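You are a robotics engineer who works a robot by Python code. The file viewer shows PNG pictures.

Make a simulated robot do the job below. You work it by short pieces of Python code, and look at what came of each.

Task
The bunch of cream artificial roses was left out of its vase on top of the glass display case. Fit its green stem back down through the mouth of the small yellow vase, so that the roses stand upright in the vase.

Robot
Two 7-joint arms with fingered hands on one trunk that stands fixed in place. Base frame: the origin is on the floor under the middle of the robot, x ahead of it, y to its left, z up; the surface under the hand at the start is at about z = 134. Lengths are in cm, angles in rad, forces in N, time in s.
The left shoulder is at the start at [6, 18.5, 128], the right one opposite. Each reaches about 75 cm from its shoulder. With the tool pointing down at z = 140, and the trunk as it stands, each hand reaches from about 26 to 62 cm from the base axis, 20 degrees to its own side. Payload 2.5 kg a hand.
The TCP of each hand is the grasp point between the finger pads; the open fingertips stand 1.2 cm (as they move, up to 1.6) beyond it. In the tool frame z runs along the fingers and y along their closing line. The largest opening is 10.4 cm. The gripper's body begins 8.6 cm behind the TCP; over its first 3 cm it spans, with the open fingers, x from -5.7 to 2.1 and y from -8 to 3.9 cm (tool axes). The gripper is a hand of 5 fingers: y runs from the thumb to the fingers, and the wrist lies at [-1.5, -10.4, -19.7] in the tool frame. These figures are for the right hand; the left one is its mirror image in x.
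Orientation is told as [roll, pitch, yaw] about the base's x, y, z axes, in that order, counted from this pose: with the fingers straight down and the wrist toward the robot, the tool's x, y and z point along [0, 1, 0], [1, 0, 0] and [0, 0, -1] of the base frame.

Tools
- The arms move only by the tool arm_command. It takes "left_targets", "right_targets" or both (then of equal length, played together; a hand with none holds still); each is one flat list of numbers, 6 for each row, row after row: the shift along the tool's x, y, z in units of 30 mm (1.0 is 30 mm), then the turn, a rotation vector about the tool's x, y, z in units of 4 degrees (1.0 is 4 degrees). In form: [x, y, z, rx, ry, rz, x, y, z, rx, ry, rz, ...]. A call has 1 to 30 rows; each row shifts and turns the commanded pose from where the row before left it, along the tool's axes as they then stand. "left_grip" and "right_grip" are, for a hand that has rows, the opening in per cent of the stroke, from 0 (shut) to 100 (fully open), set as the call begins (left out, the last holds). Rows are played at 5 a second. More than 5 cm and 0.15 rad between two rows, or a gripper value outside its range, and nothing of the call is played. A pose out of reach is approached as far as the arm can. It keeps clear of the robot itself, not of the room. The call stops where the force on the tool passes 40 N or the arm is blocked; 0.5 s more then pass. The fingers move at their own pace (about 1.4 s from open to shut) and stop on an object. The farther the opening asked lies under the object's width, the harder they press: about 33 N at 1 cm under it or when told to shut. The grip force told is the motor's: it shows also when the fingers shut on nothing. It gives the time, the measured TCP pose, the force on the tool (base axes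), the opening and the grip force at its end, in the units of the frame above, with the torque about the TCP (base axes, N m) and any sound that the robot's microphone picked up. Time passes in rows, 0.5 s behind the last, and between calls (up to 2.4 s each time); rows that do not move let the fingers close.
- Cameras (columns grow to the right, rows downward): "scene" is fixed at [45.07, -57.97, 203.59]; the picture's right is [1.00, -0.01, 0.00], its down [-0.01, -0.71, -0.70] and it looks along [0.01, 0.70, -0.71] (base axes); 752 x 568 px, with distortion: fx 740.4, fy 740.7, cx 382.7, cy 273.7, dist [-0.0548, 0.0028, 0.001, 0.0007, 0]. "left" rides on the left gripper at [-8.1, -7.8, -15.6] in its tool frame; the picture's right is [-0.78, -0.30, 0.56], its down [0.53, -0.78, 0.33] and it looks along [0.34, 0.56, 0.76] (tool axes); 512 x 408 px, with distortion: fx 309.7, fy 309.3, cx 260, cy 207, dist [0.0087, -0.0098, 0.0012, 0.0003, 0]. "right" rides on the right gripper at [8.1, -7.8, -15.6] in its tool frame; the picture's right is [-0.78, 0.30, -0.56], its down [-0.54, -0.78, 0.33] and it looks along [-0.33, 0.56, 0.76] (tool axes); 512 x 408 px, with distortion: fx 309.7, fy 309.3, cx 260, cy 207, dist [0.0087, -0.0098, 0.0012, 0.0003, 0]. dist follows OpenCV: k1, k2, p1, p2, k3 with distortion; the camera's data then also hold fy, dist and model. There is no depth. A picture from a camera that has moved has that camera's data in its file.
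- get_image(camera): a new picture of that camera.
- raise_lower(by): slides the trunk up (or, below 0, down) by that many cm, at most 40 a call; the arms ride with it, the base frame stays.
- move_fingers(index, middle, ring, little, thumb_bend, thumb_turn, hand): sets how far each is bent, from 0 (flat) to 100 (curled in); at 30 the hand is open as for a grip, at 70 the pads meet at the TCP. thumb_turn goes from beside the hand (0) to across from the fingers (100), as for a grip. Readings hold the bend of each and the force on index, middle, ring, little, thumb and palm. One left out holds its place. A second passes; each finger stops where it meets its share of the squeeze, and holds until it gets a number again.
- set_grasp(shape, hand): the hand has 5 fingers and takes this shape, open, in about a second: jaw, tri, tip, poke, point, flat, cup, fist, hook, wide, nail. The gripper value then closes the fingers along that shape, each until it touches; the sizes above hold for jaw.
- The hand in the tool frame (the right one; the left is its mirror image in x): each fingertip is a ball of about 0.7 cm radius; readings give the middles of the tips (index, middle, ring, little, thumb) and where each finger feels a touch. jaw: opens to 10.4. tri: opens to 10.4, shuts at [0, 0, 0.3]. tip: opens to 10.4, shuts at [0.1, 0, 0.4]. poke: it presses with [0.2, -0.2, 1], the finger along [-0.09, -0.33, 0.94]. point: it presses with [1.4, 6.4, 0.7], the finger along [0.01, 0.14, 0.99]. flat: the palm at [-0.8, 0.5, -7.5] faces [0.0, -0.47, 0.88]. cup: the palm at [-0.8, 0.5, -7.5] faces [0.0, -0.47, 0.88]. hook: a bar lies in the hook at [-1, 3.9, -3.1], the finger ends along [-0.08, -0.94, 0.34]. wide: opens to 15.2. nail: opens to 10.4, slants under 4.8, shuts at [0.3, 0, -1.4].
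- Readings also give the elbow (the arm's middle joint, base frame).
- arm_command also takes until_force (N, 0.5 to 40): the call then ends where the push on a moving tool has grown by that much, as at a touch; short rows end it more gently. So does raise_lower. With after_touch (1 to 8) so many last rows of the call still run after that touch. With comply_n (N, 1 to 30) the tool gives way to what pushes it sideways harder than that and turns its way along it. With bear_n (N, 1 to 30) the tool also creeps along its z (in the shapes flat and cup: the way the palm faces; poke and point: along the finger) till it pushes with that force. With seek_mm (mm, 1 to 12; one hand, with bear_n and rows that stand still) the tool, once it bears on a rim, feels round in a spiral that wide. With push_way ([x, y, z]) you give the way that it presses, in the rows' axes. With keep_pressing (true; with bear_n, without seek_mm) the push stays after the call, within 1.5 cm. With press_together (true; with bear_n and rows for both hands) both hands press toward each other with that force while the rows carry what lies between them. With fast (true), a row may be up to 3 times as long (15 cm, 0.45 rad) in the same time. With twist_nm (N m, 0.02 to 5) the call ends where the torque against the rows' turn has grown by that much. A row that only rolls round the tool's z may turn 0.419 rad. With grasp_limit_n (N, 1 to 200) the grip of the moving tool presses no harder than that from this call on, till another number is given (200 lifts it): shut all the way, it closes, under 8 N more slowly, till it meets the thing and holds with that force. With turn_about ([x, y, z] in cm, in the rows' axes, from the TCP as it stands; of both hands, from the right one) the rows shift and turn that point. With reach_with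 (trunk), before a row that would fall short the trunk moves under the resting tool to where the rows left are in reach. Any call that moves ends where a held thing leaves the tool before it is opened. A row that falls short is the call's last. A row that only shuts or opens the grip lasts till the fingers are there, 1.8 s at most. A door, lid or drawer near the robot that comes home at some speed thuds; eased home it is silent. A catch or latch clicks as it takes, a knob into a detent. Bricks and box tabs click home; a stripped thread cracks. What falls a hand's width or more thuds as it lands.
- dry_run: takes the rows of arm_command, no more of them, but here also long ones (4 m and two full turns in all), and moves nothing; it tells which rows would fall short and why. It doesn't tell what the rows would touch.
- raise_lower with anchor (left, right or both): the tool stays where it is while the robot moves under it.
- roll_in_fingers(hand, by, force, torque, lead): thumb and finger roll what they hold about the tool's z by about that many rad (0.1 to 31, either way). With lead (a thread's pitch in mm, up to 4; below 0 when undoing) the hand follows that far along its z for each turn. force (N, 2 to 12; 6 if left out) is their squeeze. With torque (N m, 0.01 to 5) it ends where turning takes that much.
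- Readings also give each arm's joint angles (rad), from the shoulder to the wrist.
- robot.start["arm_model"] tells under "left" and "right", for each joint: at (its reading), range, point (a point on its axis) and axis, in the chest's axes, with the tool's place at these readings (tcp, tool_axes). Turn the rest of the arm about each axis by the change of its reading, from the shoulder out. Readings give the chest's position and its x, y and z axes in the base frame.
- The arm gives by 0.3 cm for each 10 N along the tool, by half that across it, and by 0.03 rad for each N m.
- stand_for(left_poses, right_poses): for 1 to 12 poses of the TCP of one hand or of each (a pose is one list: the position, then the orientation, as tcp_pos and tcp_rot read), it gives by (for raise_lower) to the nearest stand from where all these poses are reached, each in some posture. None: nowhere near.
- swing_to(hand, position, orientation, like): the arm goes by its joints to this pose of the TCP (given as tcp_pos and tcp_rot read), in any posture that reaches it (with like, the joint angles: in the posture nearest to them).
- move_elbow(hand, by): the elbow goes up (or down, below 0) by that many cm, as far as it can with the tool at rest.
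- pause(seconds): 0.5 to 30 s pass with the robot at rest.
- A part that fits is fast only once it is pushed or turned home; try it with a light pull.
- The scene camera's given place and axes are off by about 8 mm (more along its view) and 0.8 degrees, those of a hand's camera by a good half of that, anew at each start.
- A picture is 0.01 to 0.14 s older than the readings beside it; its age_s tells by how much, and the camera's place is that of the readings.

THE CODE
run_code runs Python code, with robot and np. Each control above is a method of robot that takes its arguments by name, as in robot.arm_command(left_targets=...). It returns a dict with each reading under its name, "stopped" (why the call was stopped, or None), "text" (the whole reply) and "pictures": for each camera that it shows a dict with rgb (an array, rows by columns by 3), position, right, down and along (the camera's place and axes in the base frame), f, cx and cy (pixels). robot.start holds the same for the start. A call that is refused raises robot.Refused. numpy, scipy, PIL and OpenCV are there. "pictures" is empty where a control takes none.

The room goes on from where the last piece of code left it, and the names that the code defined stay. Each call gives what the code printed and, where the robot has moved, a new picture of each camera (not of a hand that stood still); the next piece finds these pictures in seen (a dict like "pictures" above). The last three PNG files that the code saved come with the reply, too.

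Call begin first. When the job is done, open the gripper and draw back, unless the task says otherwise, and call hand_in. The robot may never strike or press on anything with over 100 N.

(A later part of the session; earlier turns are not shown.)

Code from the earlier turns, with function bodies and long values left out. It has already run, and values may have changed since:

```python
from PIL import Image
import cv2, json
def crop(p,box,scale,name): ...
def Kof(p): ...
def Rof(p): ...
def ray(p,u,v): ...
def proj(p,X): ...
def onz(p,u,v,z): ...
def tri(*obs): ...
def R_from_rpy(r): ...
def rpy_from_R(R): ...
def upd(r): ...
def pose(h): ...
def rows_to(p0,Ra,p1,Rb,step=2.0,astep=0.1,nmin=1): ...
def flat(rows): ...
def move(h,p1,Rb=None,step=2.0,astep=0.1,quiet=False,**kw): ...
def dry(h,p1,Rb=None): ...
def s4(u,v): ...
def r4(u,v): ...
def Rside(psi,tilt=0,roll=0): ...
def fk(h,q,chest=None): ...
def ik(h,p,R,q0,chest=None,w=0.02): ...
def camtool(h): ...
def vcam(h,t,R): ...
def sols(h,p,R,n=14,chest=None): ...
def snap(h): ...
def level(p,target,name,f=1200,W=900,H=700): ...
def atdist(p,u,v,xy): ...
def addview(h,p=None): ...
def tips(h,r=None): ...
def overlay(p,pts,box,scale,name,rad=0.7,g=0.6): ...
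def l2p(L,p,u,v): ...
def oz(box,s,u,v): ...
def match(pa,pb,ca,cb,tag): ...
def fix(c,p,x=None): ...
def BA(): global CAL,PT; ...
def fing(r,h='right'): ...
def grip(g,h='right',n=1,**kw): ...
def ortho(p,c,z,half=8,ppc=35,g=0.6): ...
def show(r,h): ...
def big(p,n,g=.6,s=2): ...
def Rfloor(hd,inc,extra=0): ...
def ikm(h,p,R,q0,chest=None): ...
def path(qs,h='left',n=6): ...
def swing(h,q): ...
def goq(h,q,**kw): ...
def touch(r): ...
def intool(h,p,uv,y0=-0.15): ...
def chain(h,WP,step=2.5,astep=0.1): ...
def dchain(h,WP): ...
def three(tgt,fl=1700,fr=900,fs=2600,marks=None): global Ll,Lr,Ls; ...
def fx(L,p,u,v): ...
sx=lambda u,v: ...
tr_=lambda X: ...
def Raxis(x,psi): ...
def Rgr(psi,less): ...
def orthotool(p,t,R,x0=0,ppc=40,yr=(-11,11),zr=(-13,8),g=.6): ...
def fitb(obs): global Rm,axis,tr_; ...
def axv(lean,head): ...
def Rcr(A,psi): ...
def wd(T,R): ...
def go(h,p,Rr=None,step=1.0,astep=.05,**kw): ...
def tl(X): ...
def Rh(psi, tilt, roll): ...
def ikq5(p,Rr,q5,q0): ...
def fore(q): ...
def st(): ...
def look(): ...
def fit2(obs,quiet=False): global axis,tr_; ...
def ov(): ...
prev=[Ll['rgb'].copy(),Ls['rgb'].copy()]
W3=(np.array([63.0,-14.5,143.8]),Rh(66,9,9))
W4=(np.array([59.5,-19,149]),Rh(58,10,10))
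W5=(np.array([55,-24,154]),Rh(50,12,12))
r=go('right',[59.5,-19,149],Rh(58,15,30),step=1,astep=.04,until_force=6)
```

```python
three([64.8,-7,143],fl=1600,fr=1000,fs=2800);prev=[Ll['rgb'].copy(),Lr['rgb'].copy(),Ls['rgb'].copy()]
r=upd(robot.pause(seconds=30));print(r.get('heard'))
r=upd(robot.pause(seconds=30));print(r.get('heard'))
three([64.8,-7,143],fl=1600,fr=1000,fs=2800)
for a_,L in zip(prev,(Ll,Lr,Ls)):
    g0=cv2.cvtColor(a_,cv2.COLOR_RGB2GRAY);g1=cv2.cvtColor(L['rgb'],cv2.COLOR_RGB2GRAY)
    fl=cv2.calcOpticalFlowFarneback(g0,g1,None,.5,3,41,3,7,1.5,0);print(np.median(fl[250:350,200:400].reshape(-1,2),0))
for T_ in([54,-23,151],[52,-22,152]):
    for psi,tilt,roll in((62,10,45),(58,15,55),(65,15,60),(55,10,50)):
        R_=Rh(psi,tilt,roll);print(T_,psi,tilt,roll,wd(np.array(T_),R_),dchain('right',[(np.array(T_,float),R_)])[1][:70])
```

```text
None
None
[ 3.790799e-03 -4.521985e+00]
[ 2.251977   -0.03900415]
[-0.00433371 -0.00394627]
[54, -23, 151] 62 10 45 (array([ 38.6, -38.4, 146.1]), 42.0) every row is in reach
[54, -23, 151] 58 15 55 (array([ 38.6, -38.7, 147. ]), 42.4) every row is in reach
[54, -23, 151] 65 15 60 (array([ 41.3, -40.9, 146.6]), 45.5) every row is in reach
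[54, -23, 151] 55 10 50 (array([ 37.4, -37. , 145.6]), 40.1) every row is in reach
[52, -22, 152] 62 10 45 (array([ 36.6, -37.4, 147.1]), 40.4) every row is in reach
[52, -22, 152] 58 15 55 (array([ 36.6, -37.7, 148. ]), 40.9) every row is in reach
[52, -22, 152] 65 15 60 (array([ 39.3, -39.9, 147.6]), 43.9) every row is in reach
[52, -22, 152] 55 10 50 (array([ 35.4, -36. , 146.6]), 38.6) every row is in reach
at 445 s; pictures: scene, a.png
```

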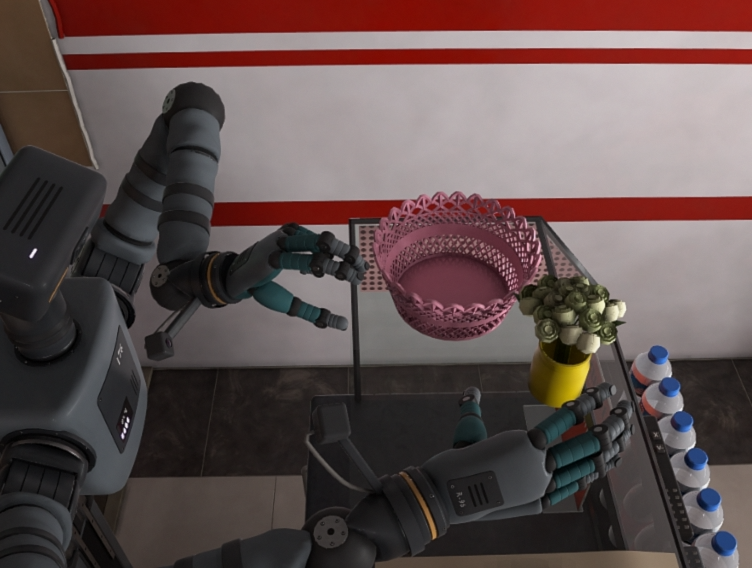

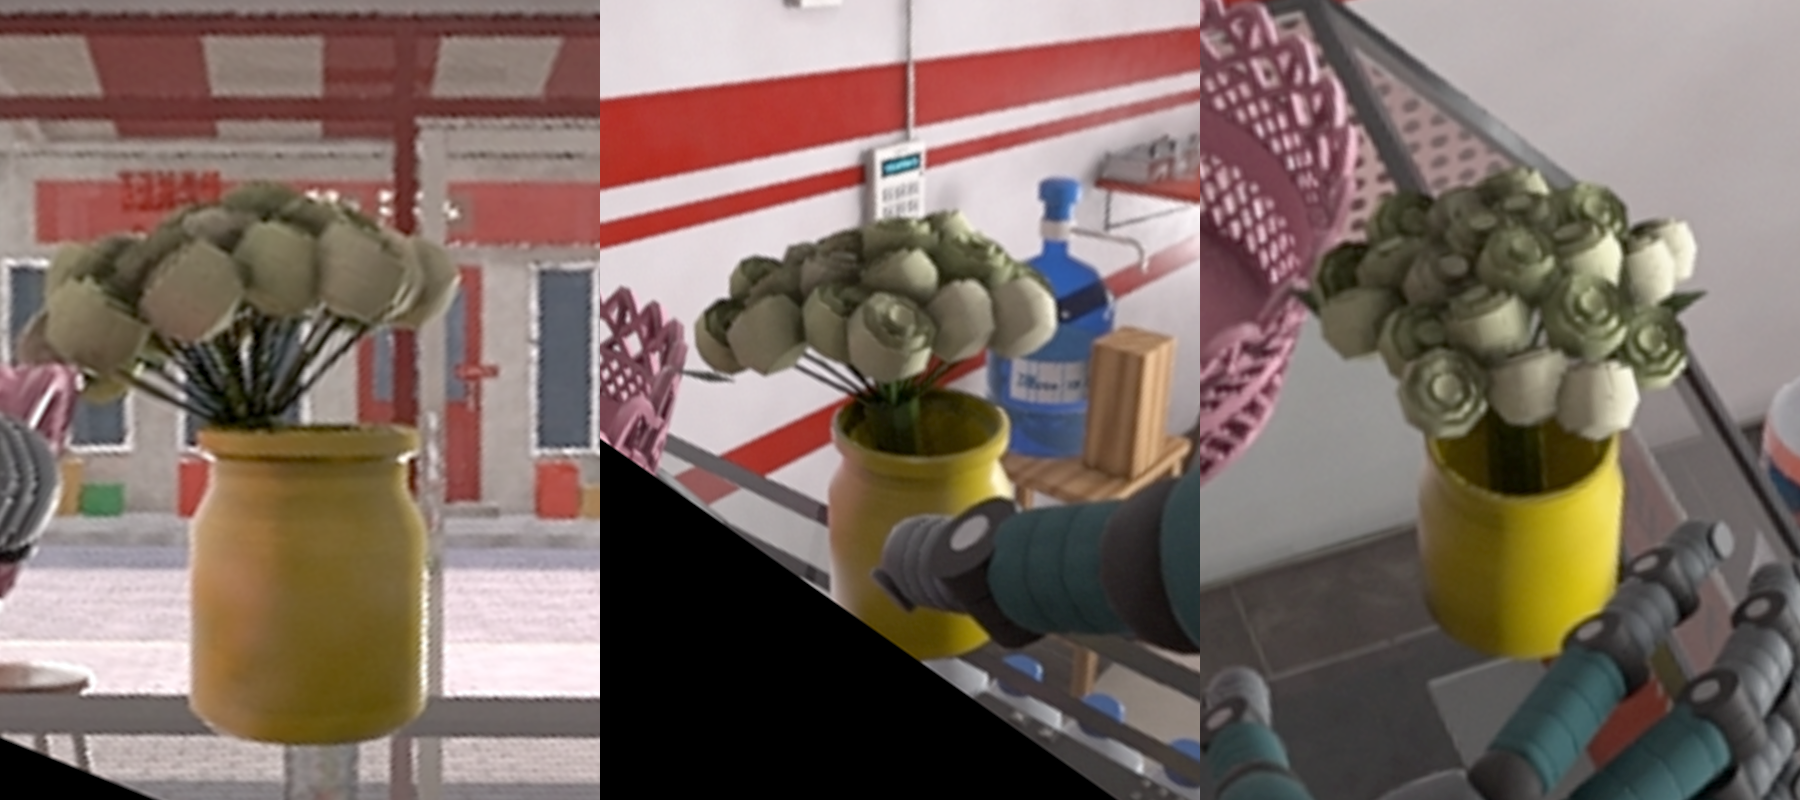

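```python
r=go('right',[53.5,-22,152],Rh(55,11,48),step=1,astep=.04,until_force=6);st()
pl,Rl=pose('left')
try: r=go('left',pl+[-3,2,5],Rl,step=1,astep=.04,until_force=6)
except Exception as e: print(e)
r=upd(robot.set_grasp(shape='jaw',hand='right'));fing(r)
r=grip(100,'left',n=3);fing(r,'left');print(r.get('heard'))
s0=np.asarray(robot.start['pictures']['scene']['rgb']).astype(np.uint8);s1=np.asarray(snap('scene')['rgb']).astype(np.uint8)
bx=(300,150,752,568)
Image.fromarray(np.hstack([s0[bx[1]:bx[3],bx[0]:bx[2]],s1[bx[1]:bx[3],bx[0]:bx[2]]])).resize((1808,836),Image.BICUBIC).save('b.png')
g0=cv2.cvtColor(s0,cv2.COLOR_RGB2GRAY).astype(np.float32);g1=cv2.cvtColor(s1,cv2.COLOR_RGB2GRAY).astype(np.float32)
print('basket shift px',cv2.phaseCorrelate(g0[190:270,390:510].copy(),g1[190:270,390:510].copy()))
```

```text
t 448.3 stop None heard None | {'tcp_pos': [53.48, -21.88, 151.89], 'tcp_rot': [1.281, -0.817, -0.398], 'contact_force': [0.2, 0.1, 1.0], 'gripper_width': 11.49, 'joint angles': [2.674, 1.134, -2.309, 1.599, 0.442, 0.162, 2.34], 'elbow': [12.69, -42.38, 139.18]}
   fore (array([ 13.1, -42.4, 139.3]), array([ 41.5, -33.7, 148.9]), array([ 36.4, -35.6, 147.3]))
t 451.2 stop None heard None | {'tcp_pos': [38.84, -2.02, 151.53], 'tcp_rot': [-0.013, -1.329, -0.273], 'contact_force': [0.1, 0.6, 0.2], 'gripper_width': 7.35, 'joint angles': [2.672, 0.55, -1.698, 2.306, -2.578, 1.405, -1.26], 'elbow': [17.21, 31.15, 150.08]}
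jaw w 9.82 bend [31.0, 30.0, 29.0, 31.0, 25.0, 97.0] 
 tips [[0.53, 5.7, 0.25], [-1.1, 5.98, 0.41], [-2.78, 5.98, 0.02], [-4.36, 5.8, -2.01], [0.01, -5.94, 0.06]] F [0.1, 0.1, 0.1, 0.0, 0.0, 0.1]
tri w 10.4 bend [30.0, 30.0, 95.0, 96.0, 30.0, 97.0] 
 tips [[-0.88, 5.85, 0.35], [0.88, 5.94, 0.4], [2.47, -0.67, -5.5], [3.73, -0.89, -6.19], [-0.08, -5.98, 0.21]] F [0.0, 0.1, 0.1, 0.1, 0.0, 0.1]
None
basket shift px ((0.027810770920034145, 0.005317661361203818), 0.9731254639228185)
at 454 s; pictures: scene, right, left, b.png
```

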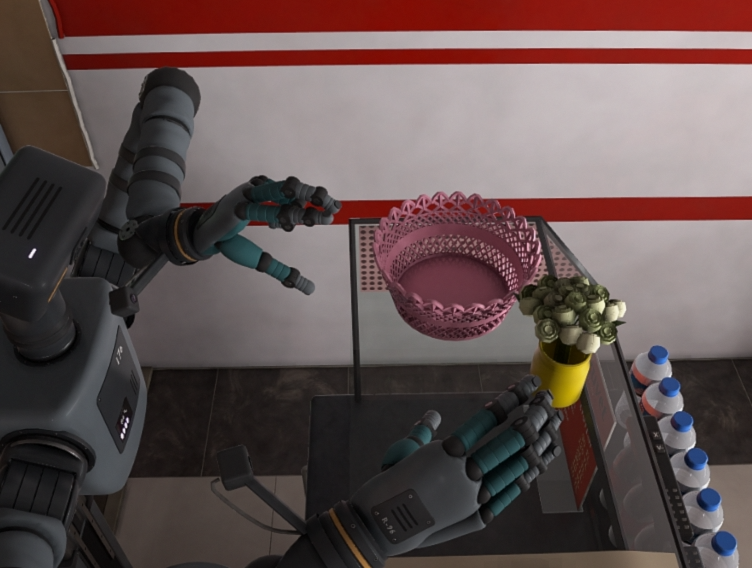

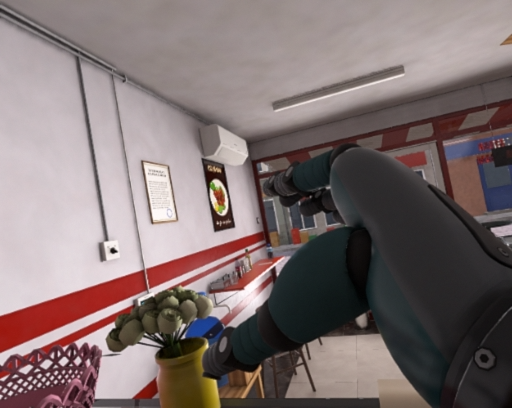

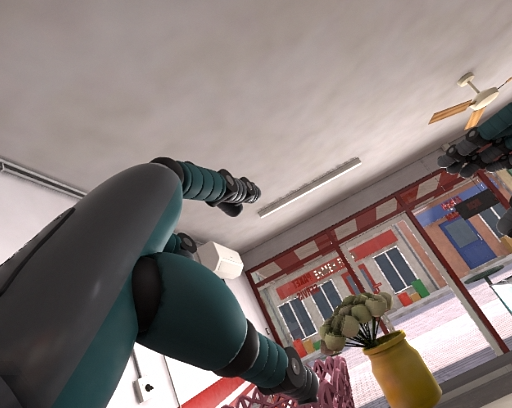

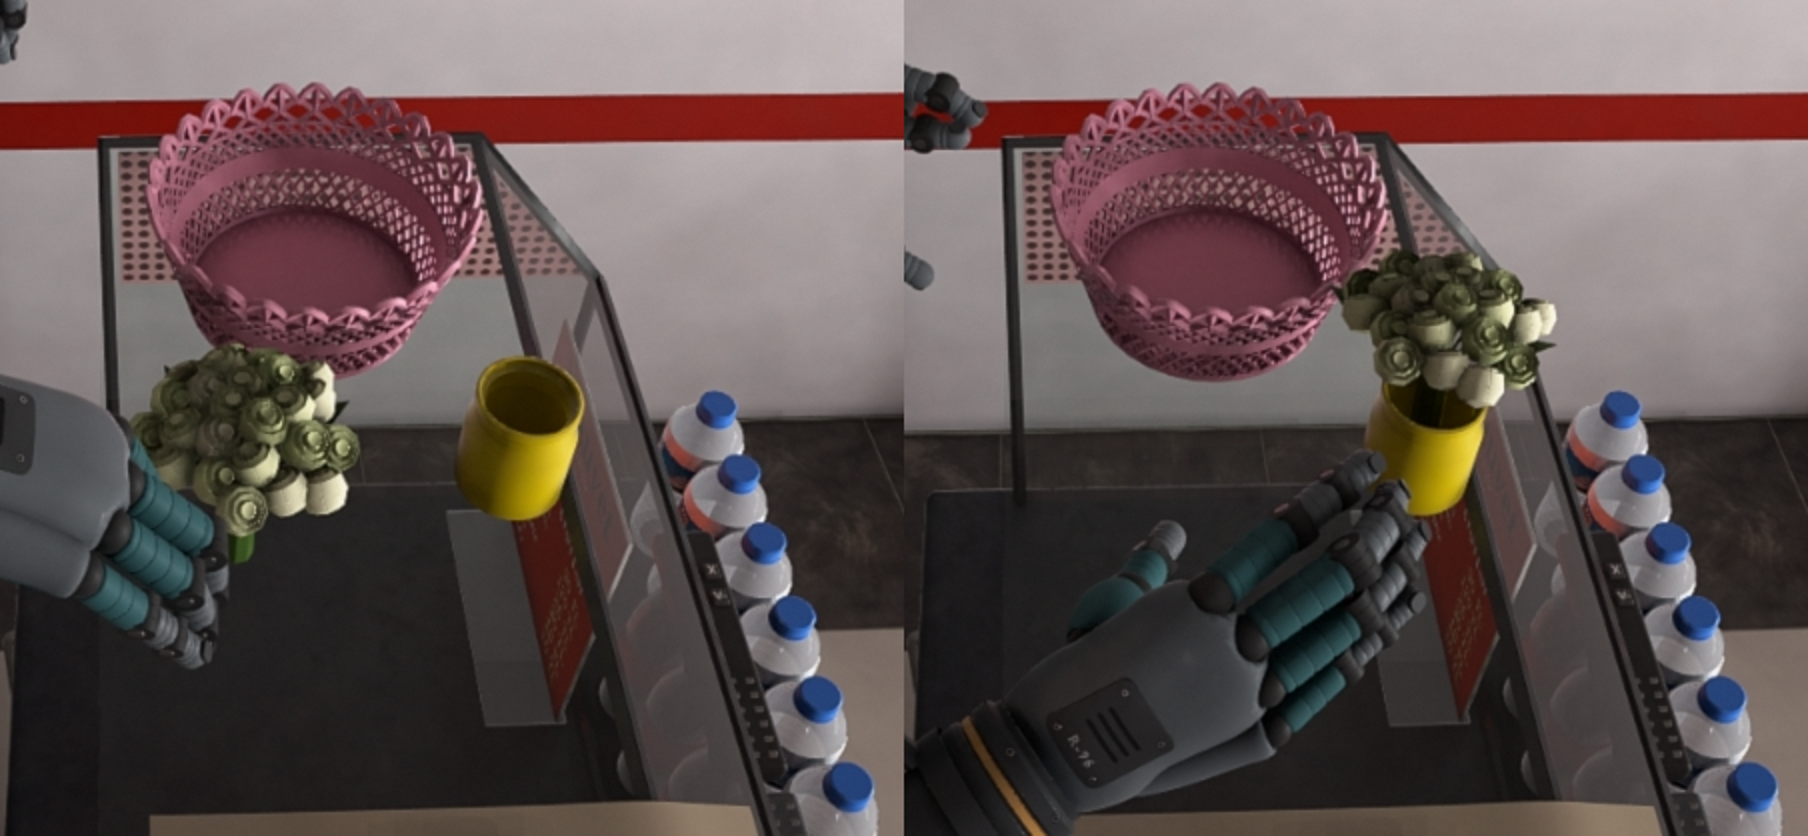

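Request:
hand_in()

```text
Handed in.
```

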